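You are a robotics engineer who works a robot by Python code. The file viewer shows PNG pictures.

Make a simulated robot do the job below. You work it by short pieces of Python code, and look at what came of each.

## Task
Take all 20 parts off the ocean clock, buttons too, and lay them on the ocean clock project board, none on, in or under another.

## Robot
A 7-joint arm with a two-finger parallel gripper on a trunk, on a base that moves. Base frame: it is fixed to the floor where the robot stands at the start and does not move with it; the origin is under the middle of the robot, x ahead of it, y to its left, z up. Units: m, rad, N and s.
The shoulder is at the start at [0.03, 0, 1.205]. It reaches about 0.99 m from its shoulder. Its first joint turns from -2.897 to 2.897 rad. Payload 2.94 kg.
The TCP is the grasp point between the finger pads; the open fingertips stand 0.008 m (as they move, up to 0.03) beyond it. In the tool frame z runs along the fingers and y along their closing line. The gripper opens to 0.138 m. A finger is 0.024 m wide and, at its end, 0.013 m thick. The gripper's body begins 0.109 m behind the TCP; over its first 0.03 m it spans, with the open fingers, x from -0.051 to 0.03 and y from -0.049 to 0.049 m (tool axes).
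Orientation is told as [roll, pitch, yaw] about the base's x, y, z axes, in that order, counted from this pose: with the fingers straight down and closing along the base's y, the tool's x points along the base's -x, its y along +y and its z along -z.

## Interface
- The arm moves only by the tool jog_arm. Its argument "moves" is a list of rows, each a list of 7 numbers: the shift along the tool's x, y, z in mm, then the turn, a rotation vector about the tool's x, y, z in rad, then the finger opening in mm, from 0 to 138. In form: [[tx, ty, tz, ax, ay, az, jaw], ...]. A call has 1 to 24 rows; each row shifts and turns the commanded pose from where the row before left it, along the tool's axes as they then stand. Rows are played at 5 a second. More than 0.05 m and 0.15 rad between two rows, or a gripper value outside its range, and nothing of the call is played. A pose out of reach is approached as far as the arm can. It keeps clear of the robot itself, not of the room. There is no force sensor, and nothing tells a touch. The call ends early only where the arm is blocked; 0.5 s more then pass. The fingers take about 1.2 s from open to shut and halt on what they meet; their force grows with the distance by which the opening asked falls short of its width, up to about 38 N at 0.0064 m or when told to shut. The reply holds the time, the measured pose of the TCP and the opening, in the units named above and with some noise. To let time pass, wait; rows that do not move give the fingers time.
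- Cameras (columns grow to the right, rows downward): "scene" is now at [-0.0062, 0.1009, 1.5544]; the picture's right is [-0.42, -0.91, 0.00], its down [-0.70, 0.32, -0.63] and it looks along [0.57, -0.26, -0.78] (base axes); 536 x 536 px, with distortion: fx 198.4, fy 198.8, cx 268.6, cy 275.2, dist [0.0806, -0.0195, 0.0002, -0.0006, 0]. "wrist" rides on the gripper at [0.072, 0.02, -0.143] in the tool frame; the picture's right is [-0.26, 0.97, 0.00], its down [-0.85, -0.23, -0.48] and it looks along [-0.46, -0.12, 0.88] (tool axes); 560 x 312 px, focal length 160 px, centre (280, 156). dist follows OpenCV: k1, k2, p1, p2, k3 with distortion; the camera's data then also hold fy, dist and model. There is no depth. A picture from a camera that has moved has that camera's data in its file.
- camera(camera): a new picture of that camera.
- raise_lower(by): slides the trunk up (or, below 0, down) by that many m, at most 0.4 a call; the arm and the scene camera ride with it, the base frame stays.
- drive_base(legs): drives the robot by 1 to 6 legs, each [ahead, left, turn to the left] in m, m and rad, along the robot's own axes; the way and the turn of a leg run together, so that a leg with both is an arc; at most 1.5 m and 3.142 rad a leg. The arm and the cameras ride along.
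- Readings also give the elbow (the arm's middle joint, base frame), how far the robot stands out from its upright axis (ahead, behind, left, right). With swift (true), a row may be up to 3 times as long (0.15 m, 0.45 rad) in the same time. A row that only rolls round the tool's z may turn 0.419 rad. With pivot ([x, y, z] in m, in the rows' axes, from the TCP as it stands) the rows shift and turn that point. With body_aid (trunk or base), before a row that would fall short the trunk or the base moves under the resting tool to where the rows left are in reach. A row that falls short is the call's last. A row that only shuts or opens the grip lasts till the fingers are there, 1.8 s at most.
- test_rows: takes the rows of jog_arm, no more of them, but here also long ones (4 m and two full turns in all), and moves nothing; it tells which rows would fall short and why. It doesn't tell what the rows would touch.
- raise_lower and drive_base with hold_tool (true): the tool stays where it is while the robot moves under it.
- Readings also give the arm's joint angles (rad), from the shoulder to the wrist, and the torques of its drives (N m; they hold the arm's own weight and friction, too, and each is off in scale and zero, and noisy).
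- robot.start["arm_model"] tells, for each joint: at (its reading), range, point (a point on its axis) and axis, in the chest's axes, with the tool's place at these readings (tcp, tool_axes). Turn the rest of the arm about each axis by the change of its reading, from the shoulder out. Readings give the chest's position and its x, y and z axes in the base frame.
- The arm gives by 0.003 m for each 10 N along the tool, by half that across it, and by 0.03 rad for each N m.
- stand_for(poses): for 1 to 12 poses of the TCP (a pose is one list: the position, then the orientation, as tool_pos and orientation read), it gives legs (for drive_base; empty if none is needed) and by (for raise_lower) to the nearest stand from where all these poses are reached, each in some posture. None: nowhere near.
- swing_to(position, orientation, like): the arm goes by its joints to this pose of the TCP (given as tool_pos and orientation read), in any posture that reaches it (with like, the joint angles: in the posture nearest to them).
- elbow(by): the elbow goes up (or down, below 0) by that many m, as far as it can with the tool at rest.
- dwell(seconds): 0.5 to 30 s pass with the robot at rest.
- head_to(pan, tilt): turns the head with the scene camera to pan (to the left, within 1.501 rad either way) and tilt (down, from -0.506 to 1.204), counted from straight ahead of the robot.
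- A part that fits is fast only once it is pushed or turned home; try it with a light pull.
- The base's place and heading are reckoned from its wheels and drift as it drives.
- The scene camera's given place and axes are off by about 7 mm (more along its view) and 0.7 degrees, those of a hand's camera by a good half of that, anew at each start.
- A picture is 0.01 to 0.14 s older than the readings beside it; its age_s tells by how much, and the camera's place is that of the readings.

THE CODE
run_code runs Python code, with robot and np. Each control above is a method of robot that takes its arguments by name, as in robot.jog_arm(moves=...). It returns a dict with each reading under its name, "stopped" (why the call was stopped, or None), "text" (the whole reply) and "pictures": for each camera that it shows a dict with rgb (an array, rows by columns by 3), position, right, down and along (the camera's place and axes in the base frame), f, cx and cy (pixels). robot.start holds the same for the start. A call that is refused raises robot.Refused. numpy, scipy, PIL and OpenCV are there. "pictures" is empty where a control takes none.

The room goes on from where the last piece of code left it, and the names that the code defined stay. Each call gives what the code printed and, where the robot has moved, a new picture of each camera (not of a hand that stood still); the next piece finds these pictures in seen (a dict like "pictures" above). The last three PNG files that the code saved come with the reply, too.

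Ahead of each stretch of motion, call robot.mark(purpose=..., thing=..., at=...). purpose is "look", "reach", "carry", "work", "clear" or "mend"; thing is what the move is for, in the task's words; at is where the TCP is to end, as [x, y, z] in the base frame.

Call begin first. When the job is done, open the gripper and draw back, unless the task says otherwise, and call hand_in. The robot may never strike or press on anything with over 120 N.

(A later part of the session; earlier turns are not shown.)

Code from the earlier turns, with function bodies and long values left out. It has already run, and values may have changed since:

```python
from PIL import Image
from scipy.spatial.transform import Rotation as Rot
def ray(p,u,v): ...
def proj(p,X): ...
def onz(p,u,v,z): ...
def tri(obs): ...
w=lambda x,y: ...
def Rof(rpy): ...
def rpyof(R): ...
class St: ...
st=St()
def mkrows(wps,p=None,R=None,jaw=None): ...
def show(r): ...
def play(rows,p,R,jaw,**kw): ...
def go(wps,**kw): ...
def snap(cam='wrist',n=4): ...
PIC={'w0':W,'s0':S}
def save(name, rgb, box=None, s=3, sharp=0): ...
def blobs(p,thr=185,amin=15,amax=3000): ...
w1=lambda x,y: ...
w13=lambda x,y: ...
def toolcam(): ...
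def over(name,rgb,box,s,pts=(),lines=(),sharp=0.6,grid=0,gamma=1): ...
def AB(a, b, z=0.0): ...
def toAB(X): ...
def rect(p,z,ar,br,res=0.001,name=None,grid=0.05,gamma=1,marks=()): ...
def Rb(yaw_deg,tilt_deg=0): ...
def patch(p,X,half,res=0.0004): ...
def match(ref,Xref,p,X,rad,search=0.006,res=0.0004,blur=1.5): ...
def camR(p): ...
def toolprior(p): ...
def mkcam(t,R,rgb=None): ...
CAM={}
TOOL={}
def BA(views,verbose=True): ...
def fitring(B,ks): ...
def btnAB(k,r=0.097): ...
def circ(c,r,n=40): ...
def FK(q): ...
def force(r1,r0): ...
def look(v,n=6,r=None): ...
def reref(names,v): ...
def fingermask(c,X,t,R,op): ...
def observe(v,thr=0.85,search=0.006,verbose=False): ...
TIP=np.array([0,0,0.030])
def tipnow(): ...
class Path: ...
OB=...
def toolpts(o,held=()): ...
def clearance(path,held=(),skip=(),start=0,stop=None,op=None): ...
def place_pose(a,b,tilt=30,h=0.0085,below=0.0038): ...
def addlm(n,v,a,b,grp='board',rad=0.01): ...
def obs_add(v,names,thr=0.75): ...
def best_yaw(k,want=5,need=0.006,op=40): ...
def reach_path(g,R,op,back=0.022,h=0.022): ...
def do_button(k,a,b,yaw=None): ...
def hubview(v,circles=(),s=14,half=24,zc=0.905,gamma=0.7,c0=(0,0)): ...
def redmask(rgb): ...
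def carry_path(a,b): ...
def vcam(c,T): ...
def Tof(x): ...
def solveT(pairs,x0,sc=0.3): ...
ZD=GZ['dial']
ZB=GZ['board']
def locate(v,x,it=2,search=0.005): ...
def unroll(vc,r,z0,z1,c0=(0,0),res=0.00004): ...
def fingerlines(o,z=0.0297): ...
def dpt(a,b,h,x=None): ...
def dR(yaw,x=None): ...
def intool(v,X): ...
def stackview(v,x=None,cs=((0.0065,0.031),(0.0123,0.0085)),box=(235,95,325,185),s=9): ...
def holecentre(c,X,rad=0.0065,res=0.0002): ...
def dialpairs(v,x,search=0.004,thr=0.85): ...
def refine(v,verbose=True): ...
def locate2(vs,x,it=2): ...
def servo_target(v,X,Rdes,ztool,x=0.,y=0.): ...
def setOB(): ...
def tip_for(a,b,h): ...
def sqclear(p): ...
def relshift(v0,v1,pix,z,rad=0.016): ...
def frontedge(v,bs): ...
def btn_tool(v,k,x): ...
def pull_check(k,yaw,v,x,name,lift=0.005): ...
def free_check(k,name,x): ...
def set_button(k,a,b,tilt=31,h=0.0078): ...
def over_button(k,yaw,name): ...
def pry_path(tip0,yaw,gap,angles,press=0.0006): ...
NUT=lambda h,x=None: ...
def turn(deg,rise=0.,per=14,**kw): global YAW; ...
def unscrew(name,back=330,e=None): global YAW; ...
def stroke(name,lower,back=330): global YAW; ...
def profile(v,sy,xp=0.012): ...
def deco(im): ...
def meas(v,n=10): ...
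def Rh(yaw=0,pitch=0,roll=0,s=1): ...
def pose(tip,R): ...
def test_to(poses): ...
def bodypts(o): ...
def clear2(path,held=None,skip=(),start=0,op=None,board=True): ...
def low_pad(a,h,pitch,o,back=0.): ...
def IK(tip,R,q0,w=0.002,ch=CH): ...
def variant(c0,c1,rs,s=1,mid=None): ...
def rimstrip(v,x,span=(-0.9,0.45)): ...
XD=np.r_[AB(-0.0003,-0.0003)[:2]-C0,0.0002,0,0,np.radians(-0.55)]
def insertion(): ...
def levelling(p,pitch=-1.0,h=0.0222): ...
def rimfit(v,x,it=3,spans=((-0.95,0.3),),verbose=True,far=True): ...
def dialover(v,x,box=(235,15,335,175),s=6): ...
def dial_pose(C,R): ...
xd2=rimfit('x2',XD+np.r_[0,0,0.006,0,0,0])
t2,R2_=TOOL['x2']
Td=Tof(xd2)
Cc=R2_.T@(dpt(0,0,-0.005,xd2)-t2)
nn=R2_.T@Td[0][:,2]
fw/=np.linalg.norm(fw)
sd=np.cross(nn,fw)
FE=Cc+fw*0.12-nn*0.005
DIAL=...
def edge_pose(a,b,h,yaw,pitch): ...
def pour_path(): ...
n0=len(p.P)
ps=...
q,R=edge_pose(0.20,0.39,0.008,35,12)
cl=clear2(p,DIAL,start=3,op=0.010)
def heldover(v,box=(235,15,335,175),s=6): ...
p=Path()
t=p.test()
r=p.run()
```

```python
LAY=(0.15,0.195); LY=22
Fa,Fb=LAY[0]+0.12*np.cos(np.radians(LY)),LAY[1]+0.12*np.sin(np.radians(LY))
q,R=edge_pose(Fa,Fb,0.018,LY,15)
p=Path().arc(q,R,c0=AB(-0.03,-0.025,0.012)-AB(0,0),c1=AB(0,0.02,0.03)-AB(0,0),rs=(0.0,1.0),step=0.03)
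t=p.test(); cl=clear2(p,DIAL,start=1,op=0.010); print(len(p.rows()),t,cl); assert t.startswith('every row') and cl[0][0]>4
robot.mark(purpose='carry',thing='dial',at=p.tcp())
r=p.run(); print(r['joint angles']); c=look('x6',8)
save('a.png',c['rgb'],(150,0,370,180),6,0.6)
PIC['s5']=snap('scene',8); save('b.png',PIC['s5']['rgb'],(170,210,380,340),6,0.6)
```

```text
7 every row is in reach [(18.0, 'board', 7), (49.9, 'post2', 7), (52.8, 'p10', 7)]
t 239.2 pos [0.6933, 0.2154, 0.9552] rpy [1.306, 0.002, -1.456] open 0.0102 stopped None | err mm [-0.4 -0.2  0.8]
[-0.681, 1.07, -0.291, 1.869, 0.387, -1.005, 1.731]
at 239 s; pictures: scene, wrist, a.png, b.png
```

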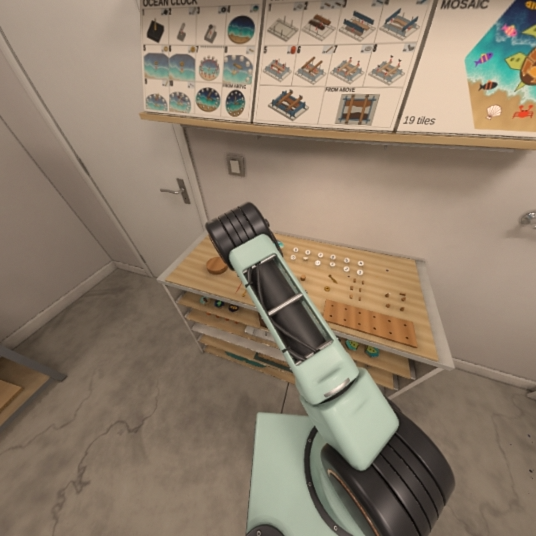

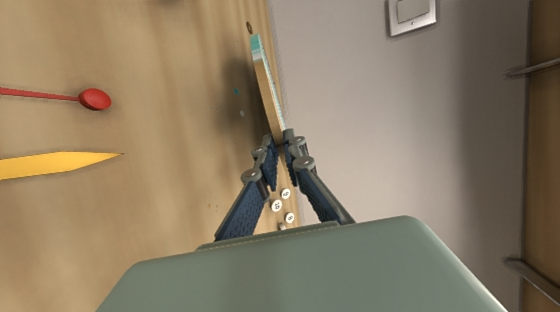

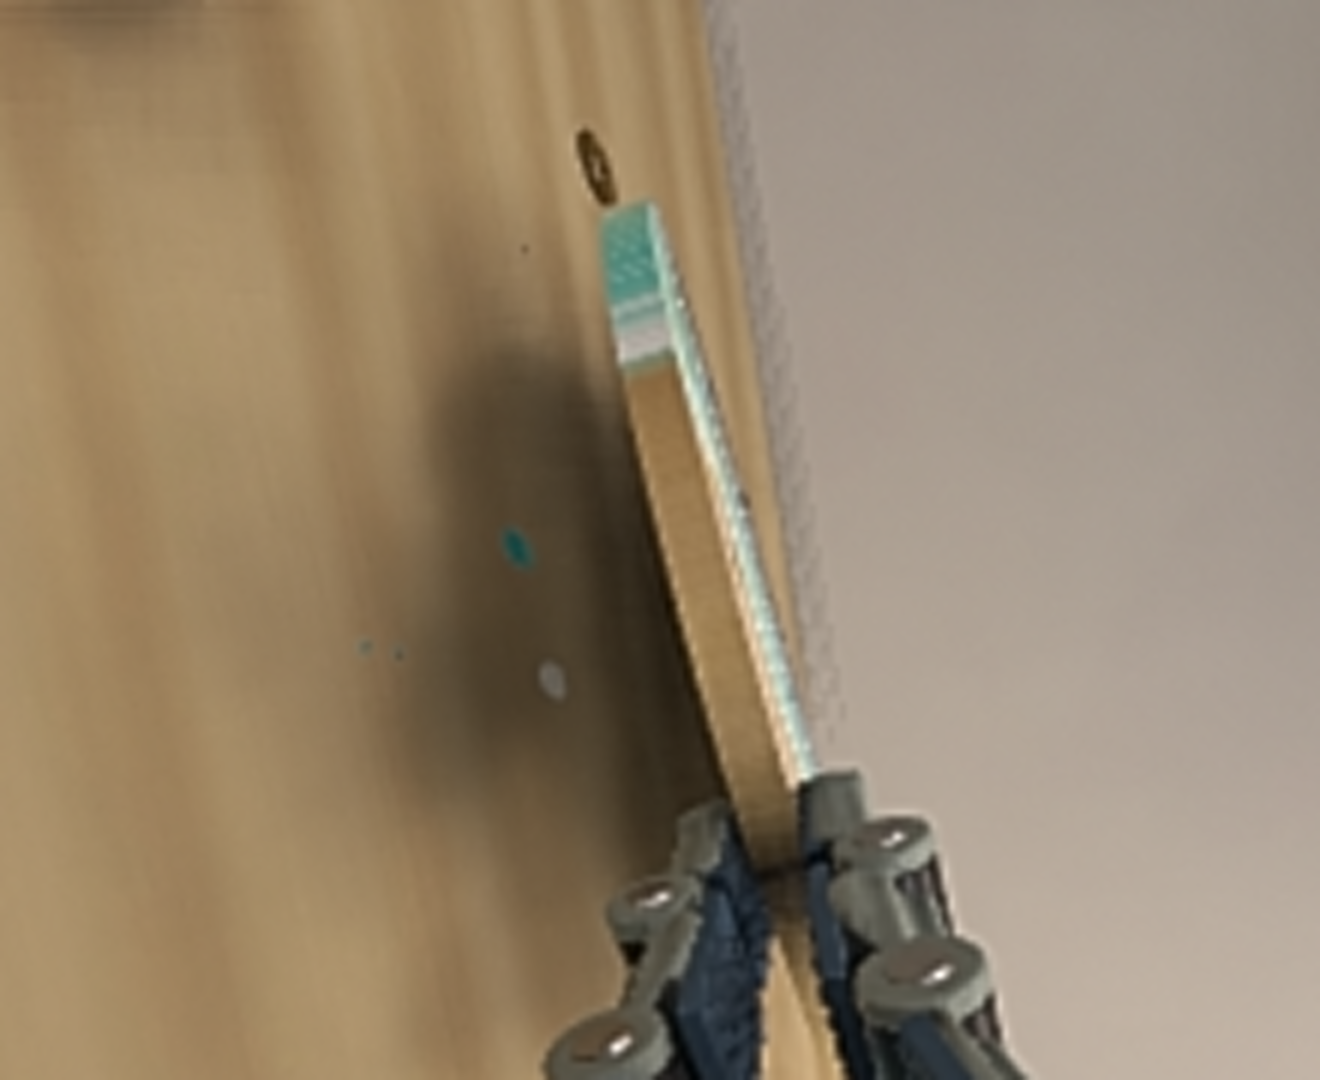

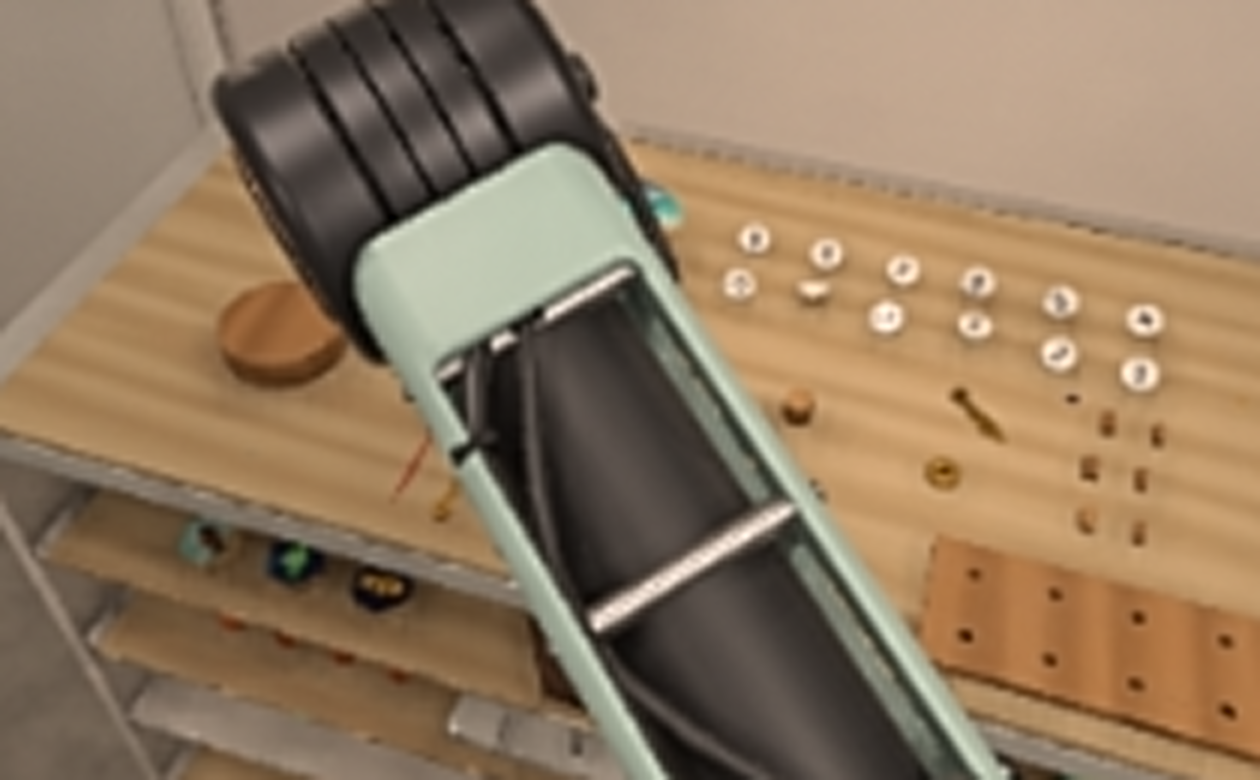

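```python
WASH=toAB(onz(CAM['x6'],150+596/6-.5,167/6-.5,ZB+0.001)); print('washer at',WASH,'from dial centre',np.linalg.norm(WASH-LAY))
OB['pwash']=(*WASH,*WASH,0.011,ZB+0.003)
hd=np.array([np.cos(np.radians(LY)),np.sin(np.radians(LY))])
def n_pose(h,pitch,o,extra=0.):
    s=np.sqrt(0.24**2-h*h)+extra; N=AB(*(np.array([Fa,Fb])-hd*s),ZB+h); R=Rh(LY,pitch)
    return N-R@np.array([0,-o/2,0.0092])+R@TIP,R
pa=Path().line(*edge_pose(Fa,Fb,0.007,LY,12.5),step=0.012).line(*edge_pose(Fa,Fb,0.0,LY,11),step=0.012).line(*edge_pose(Fa,Fb,-0.0015,LY,11))
print(clear2(pa,DIAL,op=0.010,board=False),clear2(pa,None,op=0.010))
pa.line(jaw=20).line(jaw=28).line(jaw=36)
N0=(pa.end[0]-pa.end[1]@TIP+pa.end[1]@np.array([0,-0.018,0.0092]))[2]-ZB; print('near edge height',N0)
n1=len(pa.P)
for u in np.linspace(0,1,7)[1:]: pa.line(*n_pose(N0+(0.0255-N0)*u,11+31*u,0.036))
t=pa.test(); print(len(pa.rows()),t,clear2(pa,start=2)); assert t.startswith('every row')
r=pa.run(); print(r['joint angles']); c=look('x7',8)
t_,R_=TOOL['x7']; print('lower tip over board',(t_+R_@np.array([0,-0.031,0.0303]))[2]-ZB)
save('a.png',c['rgb'],(170,10,370,210),5,0.6)
```

```text
washer at [0.2149 0.3939] from dial centre 0.20925632461651142
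[(5.4, 'post2', 5), (35.9, 'pmin', 5), (36.4, 'cradle', 5)] [(5.4, 'post2', 5), (26.4, 'board', 5), (35.9, 'pmin', 5)]
near edge height 0.037210005795418444
14 every row is in reach [(1.9, 'board', 14), (48.0, 'pmin', 14), (58.4, 'post2', 14)]
t 243.0 pos [0.6971, 0.2151, 0.9066] rpy [0.84, -0.003, -1.457] open 0.0365 stopped None | err mm [-0.8 -1.5  0.1]
[-0.585, 0.977, -0.251, 1.71, 0.302, -0.33, 1.658]
lower tip over board 0.0014481205805283448
at 243 s; pictures: scene, wrist, a.png
```

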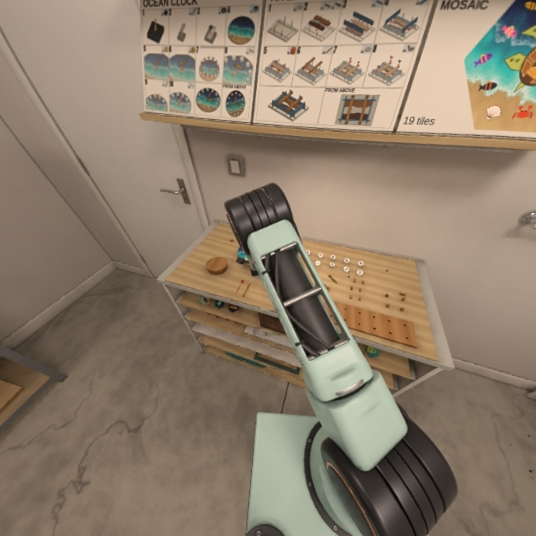

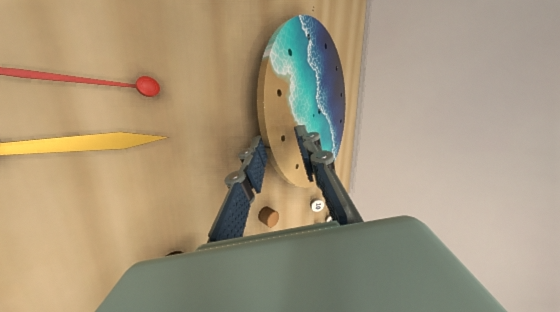

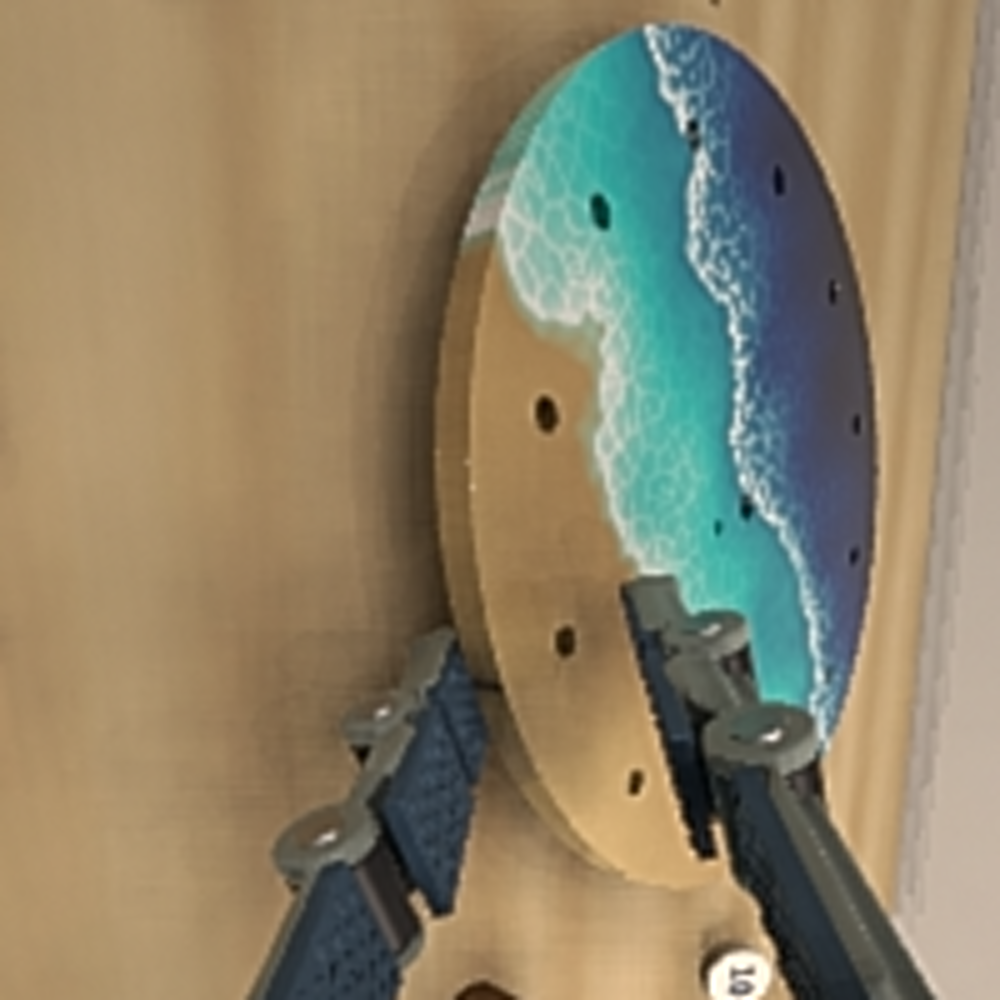

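```python
p=Path().line(d=AB(*(-hd*0.036))-AB(0,0),step=0.004); t=p.test(); print(t,clear2(p)); assert t.startswith('every row')
robot.mark(purpose='clear',thing='dial',at=p.tcp())
r=p.run(); c=look('x8',8)
x0=np.r_[(AB(*LAY)-AB(0,0))[:2],ZB+0.01-ZD,0,0,np.radians(LY-0.5)]
xl=locate('x8',x0,3,search=0.008)
over('a.png',c['rgb'],(170,10,370,210),5,lines=[proj(c,circ(dpt(0,0,z,xl),0.12,100)) for z in(0,-0.01)]);
```

```text
every row is in reach [(1.9, 'board', 9), (37.3, 'pmin', 9), (41.0, 'post2', 9)]
t 245.3 pos [0.6607, 0.2119, 0.907] rpy [0.841, -0.001, -1.456] open 0.0365 stopped None | err mm [-1.4 -0.7  0.5]
x8 n 29 res 0.08 hub ab [0.154  0.1962] z 0.8714 rot deg [-0.31 -0.14 20.78]
at 245 s; pictures: scene, wrist, a.png
```

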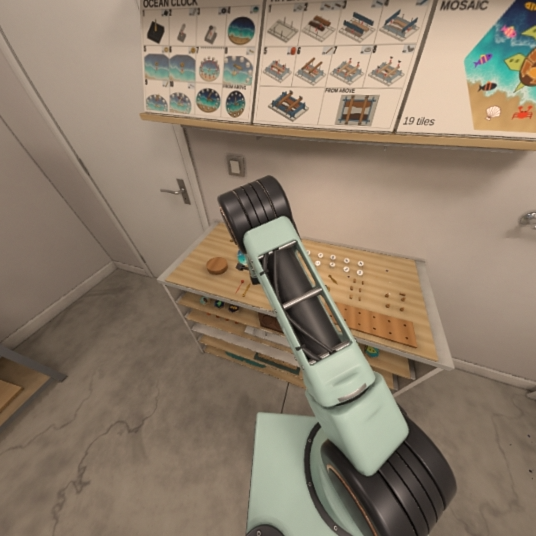

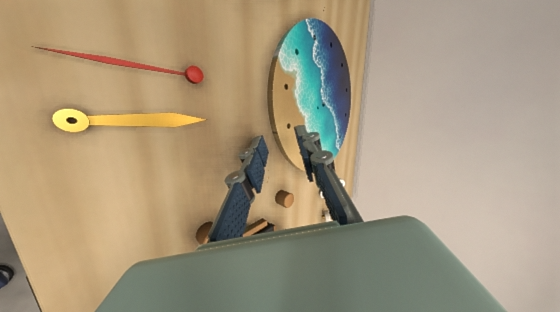

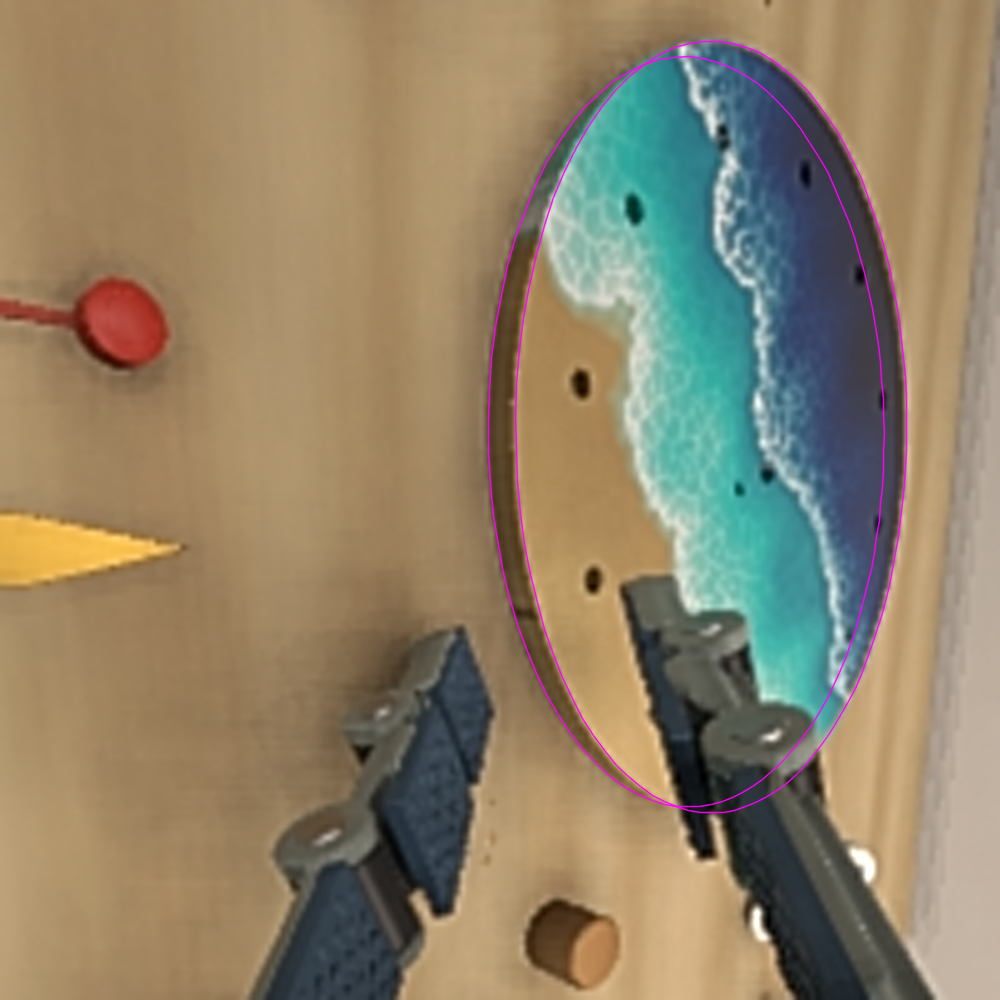

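```python
OB['pdial']=(0.154,0.196,0.154,0.196,0.12,ZB+0.01)
g=AB(0,0,ZD+0.012)
p=Path().arc(g+[0,0,0.028],Rb(0),40,c0=AB(-0.02,-0.008,0.09)-AB(0,0),c1=(0,0,0.04),rs=(0.05,1.0),wmax=0.145).line(g,step=0.014)
t=p.test(); cl=clear2(p,start=1); print(len(p.rows()),t,cl); assert t.startswith('every row') and cl[0][0]>4
robot.mark(purpose='reach',thing='rubber washer',at=list(AB(0,0,ZD+0.019)))
r=p.run(); print(r['joint angles']); c=look('y0',12); refine('y0')
over('a.png',c['rgb'],(235,90,325,190),11,gamma=0.55);
rect(CAM['y0'],ZD-0.012,(-0.05,0.07),(-0.06,0.06),0.00012,'b.png',grid=0.01,gamma=0.55);
```

```text
15 every row is in reach [(18.3, 'hub', 15), (20.1, 'cradle', 15), (41.1, 'board', 15)]
t 248.7 pos [0.6142, 0.0795, 0.933] rpy [-0.002, -0.003, -0.266] open 0.0405 stopped None | err mm [ 0.3 -2.2  0.4]
[0.127, 0.927, 0.424, 1.396, -0.433, 0.908, 0.681]
y0 marks ['h00', 'h01', 'h10', 'h11', 'h20', 'h21', 'h31', 'h41', 'wh3'] [-0.35    0.2272 -0.0242  0.2522  0.2705 -0.3251]
at 249 s; pictures: scene, wrist, a.png, b.png
```

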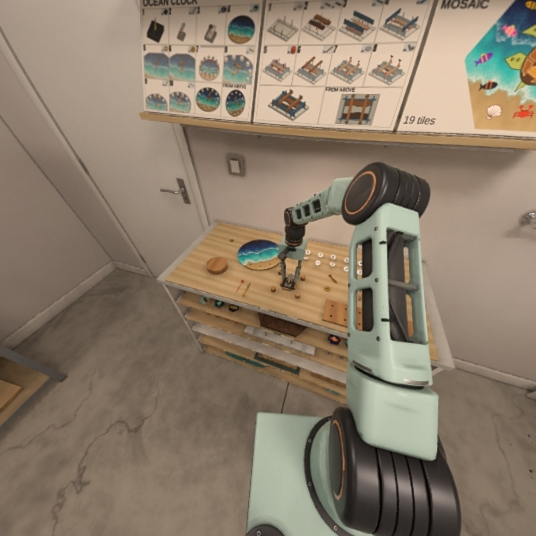

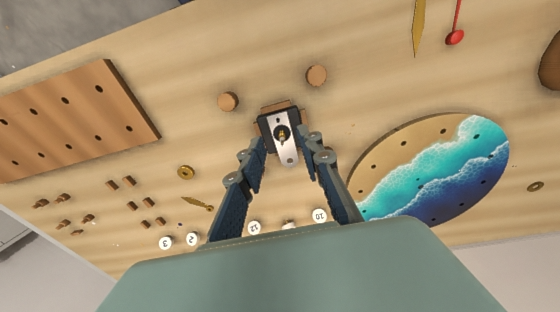

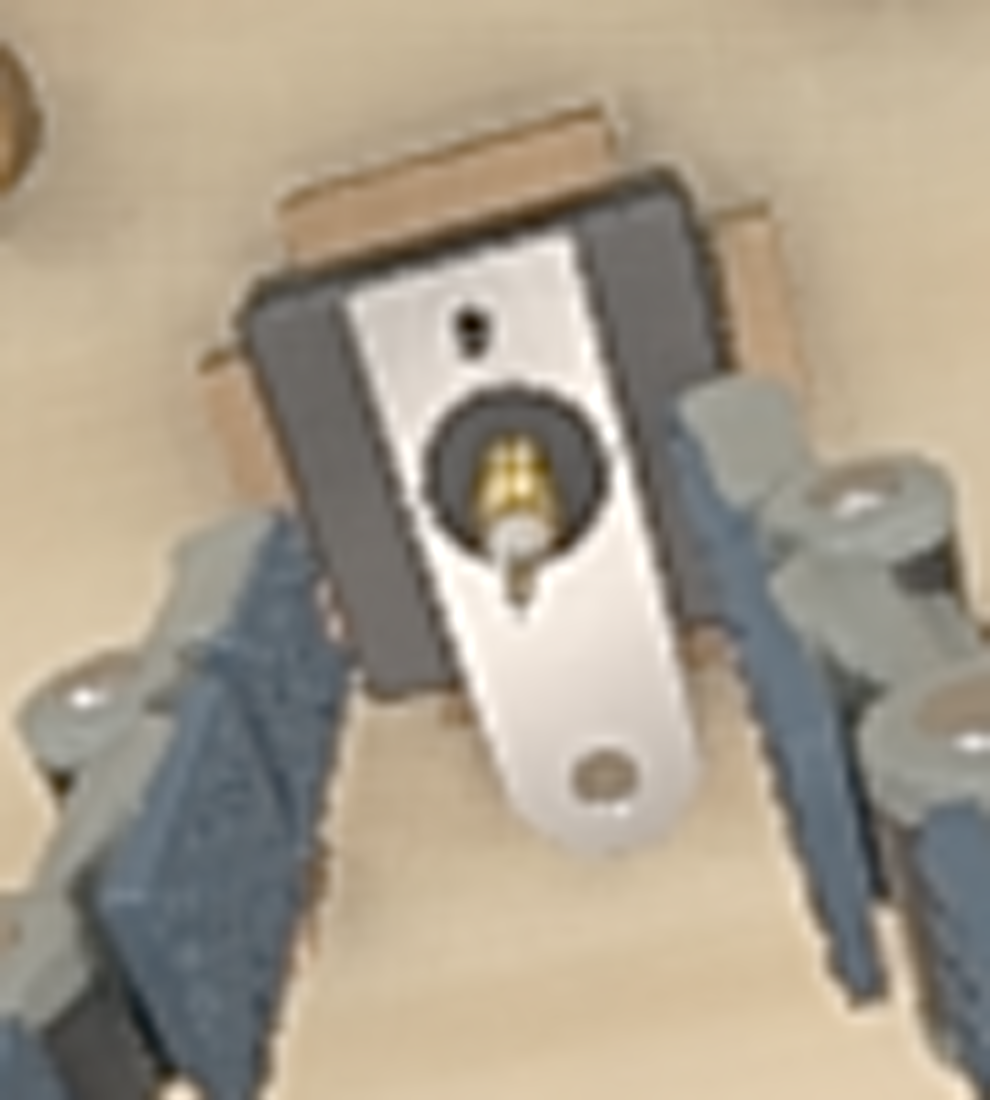

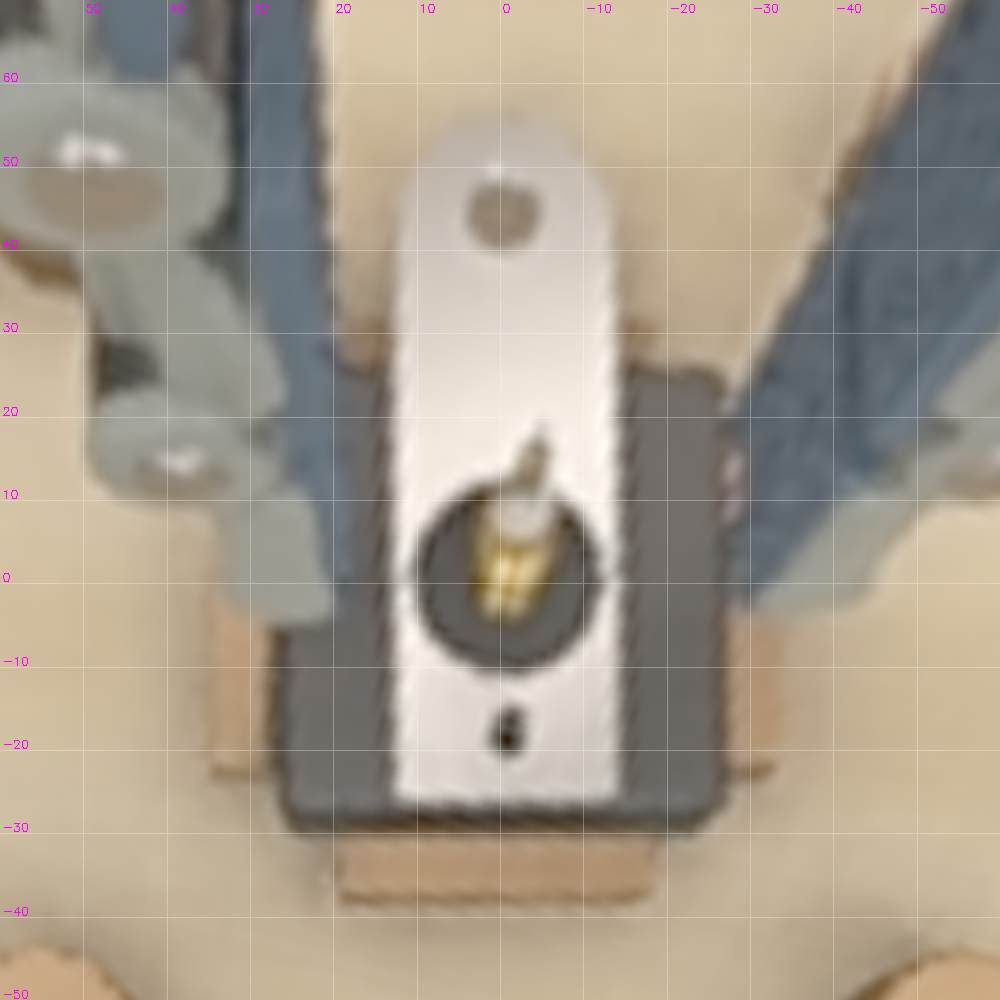

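```python
def boxl(c,a0,a1,b0,b1,h): return proj(c,[AB(a0,b0,ZB+h),AB(a1,b0,ZB+h),AB(a1,b1,ZB+h),AB(a0,b1,ZB+h),AB(a0,b0,ZB+h)])
c=CAM['x3']
L=[boxl(c,-0.028,0.028,-0.028,0.028,0.016),boxl(c,-0.035,-0.029,-0.02,0.02,0.010),proj(c,circ(AB(0,0,ZB+0.0195),0.011)),proj(c,circ(AB(-0.0545,0.0545,ZB+0.0193),0.011))]
Image.fromarray(np.hstack([over(None,c['rgb'],(232,80,276,146),16,gamma=0.5,lines=l) for l in([],L)])).save('a.png')
def yview(v,hm=0.016,hh=0.0175,hg=0.0195,box=(245,95,315,175),s=11):
    c=CAM[v]; L=[boxl(c,-0.028,0.028,-0.028,0.028,hm),boxl(c,-0.026,0.044,-0.013,0.013,hh),proj(c,circ(AB(0,0,ZB+hg),0.011))]
    return np.hstack([over(None,c['rgb'],box,s,gamma=0.55,lines=l) for l in([],L)])
Image.fromarray(yview('y0')).save('b.png')
```

```text
at 249 s; pictures: a.png, b.png
```

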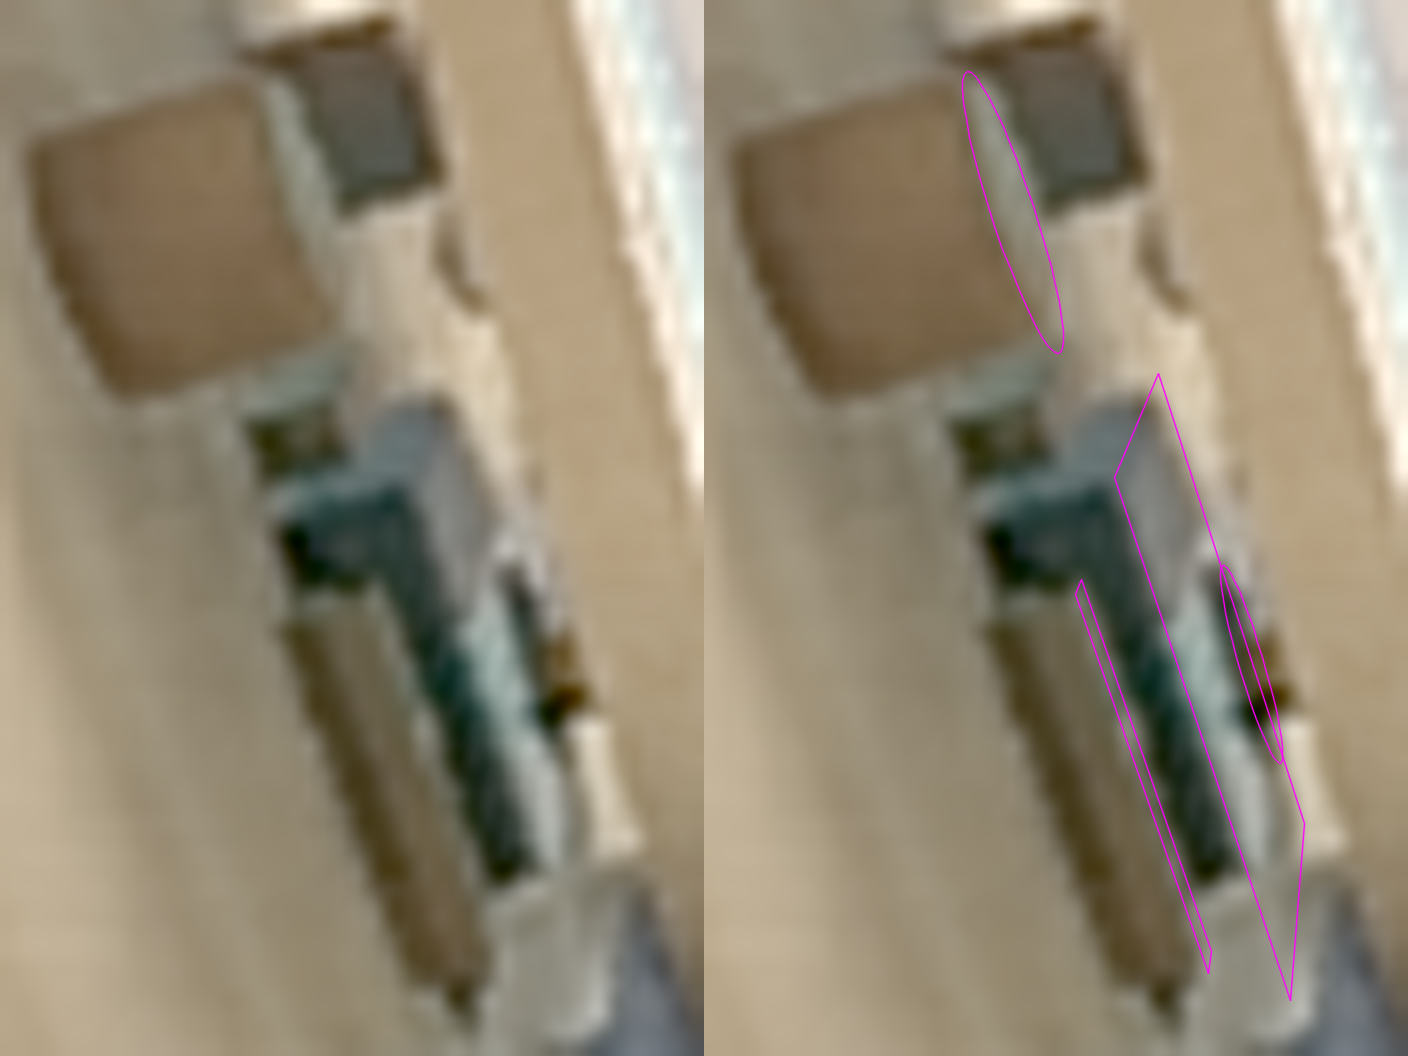

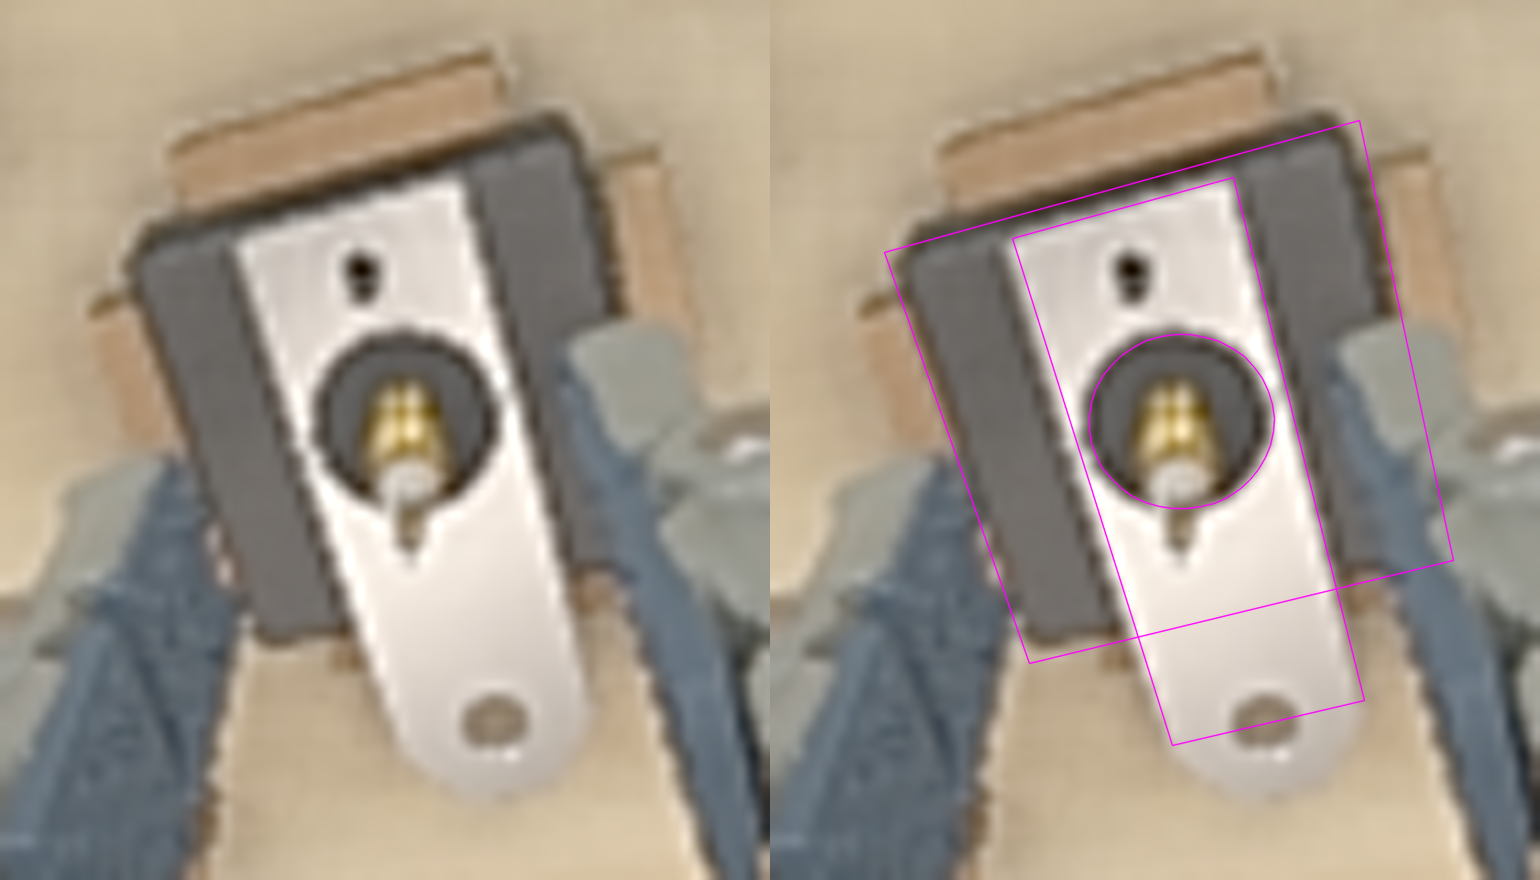

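```python
import inspect
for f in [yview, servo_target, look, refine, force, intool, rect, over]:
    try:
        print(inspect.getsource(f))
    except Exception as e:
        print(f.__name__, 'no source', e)
print(st['p'], st['jaw'])
print(toAB(tipnow()), TIP)
```

```text
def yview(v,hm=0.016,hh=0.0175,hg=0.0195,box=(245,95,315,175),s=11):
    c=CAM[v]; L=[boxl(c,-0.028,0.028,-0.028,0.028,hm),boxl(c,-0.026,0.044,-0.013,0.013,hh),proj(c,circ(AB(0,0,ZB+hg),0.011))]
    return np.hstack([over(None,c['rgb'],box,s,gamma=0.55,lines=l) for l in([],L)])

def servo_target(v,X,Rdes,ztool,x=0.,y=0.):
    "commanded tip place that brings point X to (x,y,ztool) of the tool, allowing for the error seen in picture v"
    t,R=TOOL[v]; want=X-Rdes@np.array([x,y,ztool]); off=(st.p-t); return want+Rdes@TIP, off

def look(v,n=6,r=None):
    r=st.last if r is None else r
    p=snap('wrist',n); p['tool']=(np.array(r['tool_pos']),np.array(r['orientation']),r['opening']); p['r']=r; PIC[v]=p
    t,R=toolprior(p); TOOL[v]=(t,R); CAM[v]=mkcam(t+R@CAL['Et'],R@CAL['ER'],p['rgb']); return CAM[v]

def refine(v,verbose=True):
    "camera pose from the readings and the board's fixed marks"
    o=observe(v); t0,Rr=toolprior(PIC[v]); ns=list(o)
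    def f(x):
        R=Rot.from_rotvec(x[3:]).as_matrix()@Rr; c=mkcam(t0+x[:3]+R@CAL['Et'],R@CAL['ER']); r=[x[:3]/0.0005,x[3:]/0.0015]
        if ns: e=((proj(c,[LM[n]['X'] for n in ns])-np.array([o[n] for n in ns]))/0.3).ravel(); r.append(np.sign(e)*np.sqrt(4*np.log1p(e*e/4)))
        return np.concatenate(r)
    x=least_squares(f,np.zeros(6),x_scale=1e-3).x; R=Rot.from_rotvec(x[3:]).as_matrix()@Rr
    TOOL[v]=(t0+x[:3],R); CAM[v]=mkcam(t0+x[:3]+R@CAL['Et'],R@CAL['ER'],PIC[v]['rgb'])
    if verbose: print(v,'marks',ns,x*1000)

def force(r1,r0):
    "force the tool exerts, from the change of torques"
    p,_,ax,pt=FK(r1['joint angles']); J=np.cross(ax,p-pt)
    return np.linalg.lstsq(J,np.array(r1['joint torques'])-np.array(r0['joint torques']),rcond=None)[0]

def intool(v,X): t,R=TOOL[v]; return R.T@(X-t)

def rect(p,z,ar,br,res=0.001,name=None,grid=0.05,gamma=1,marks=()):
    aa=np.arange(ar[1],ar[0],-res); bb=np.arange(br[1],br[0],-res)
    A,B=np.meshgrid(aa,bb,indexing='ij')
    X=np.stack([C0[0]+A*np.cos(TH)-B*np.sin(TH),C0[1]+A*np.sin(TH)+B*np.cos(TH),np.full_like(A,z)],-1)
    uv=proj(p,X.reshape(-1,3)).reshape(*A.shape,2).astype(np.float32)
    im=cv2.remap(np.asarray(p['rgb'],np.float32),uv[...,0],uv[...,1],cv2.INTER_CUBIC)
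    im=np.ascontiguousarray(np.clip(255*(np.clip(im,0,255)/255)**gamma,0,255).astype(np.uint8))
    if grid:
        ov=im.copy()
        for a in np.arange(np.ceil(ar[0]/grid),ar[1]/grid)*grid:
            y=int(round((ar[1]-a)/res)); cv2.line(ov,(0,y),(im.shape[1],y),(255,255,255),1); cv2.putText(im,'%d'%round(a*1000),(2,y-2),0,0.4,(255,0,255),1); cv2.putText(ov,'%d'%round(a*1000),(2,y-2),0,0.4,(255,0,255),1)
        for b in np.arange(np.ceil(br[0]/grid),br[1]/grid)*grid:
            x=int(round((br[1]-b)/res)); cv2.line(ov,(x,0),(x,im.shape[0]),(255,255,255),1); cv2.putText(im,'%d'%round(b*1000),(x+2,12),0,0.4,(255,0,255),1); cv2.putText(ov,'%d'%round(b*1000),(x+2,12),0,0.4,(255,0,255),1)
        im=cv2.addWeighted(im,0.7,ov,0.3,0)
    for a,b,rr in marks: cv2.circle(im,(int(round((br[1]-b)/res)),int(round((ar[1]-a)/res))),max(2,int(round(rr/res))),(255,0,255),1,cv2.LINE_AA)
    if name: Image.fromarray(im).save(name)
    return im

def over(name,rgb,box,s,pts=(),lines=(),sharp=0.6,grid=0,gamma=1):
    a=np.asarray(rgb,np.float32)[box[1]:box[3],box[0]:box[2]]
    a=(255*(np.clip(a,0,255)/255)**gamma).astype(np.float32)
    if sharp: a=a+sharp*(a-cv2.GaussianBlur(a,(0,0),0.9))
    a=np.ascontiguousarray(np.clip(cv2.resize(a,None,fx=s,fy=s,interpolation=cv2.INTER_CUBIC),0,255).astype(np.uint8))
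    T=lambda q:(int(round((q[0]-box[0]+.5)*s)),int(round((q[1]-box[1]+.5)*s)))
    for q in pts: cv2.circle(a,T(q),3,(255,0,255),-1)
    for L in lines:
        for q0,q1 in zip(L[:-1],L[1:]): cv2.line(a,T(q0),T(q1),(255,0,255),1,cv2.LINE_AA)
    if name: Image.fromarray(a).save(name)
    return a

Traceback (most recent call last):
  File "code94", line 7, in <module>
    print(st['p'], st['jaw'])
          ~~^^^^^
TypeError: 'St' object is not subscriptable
at 249 s; pictures: none, as the robot has not moved
```

```python
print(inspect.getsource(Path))
print(st.p, st.jaw, toAB(tipnow()), TIP)
look('y1',8); refine('y1')
Image.fromarray(yview('y1')).save('a.png')
over('b.png',CAM['y1']['rgb'],(0,0,560,312),2,gamma=0.7)
print(intool('y1',AB(0,-0.0006,ZB+0.018)))
print(servo_target('y1',AB(0,-0.0006,ZB+0.016),st.R,0.0303))
```

```text
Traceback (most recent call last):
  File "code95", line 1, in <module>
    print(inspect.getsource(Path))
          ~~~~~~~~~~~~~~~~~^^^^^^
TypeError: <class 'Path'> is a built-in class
at 249 s; pictures: none, as the robot has not moved
```

```python
print(st.p, st.jaw, toAB(tipnow()), TIP)
look('y1',8); refine('y1')
Image.fromarray(yview('y1')).save('a.png')
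over('b.png',CAM['y1']['rgb'],(0,0,560,312),2,gamma=0.7)
print(intool('y1',AB(0,-0.0006,ZB+0.018)))
print(servo_target('y1',AB(0,-0.0006,ZB+0.016),st.R,0.0303))
```

```text
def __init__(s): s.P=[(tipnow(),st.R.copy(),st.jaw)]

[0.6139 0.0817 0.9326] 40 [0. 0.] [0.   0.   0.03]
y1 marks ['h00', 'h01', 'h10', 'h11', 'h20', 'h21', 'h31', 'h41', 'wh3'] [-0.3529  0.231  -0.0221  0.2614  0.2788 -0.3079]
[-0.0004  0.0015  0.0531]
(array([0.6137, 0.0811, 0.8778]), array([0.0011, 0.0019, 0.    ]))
at 249 s; pictures: a.png, b.png
```

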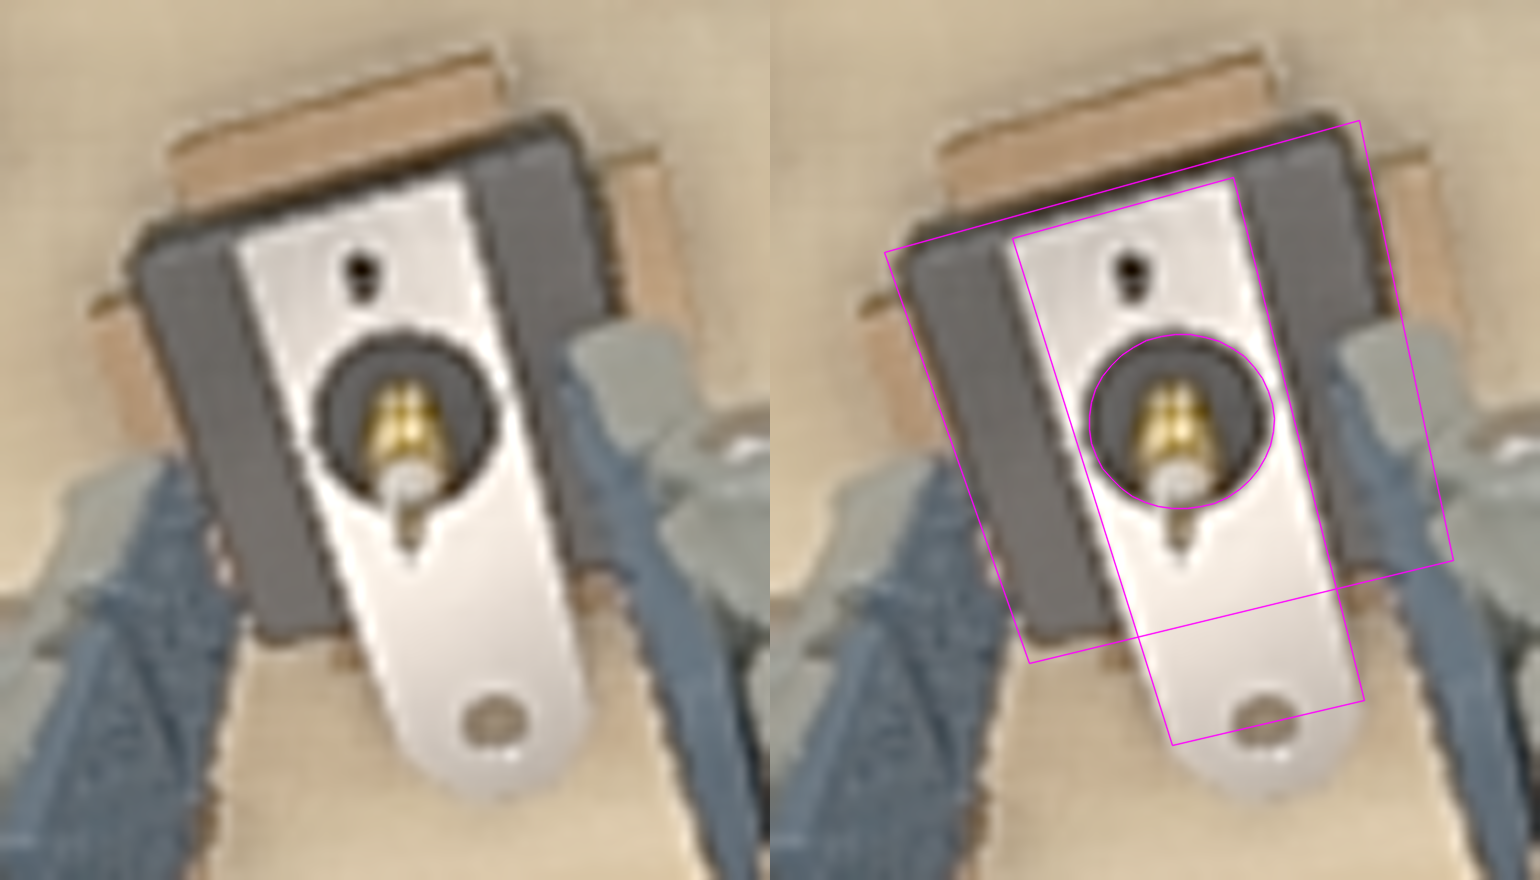

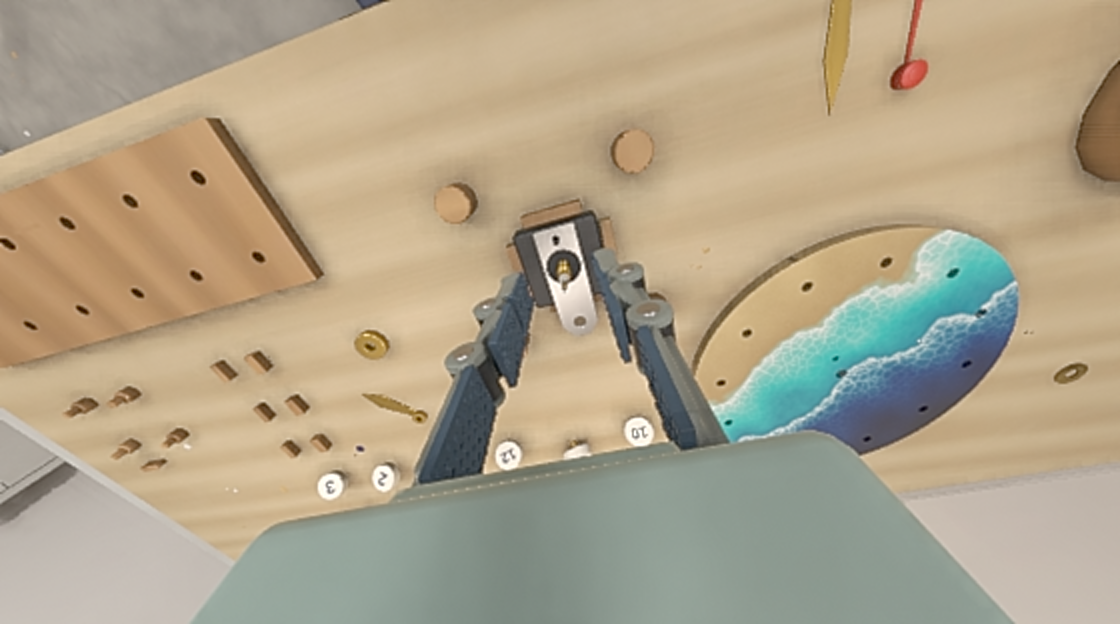

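```python
g,off=servo_target('y1',AB(0,-0.0006,ZB+0.016),st.R,0.0303)
P=Path().line(g+[0,0,0.003],jaw=32,step=0.009)
robot.mark(purpose='reach',thing='rubber washer',at=P.tcp())
r=P.run(); rA=st.last
look('y2',8); refine('y2')
print(intool('y2',AB(0,-0.0006,ZB+0.016)), rA['opening'], rA['tool_pos'])
Image.fromarray(yview('y2',box=(240,105,320,190),s=10)).save('a.png')
```

```text
t 249.6 pos [0.6137, 0.0803, 0.9116] rpy [-0.002, -0.003, -0.266] open 0.0321 stopped None | err mm [-0.  -0.8  0.8]
y2 marks ['h00', 'h01', 'h10', 'h11', 'h21', 'h31', 'wh3'] [-0.5707 -0.2764  0.1932  0.583   0.6724 -0.2227]
[-0.0007  0.001   0.0342] 0.0321 [0.6137, 0.0803, 0.9116]
at 250 s; pictures: scene, wrist, a.png
```

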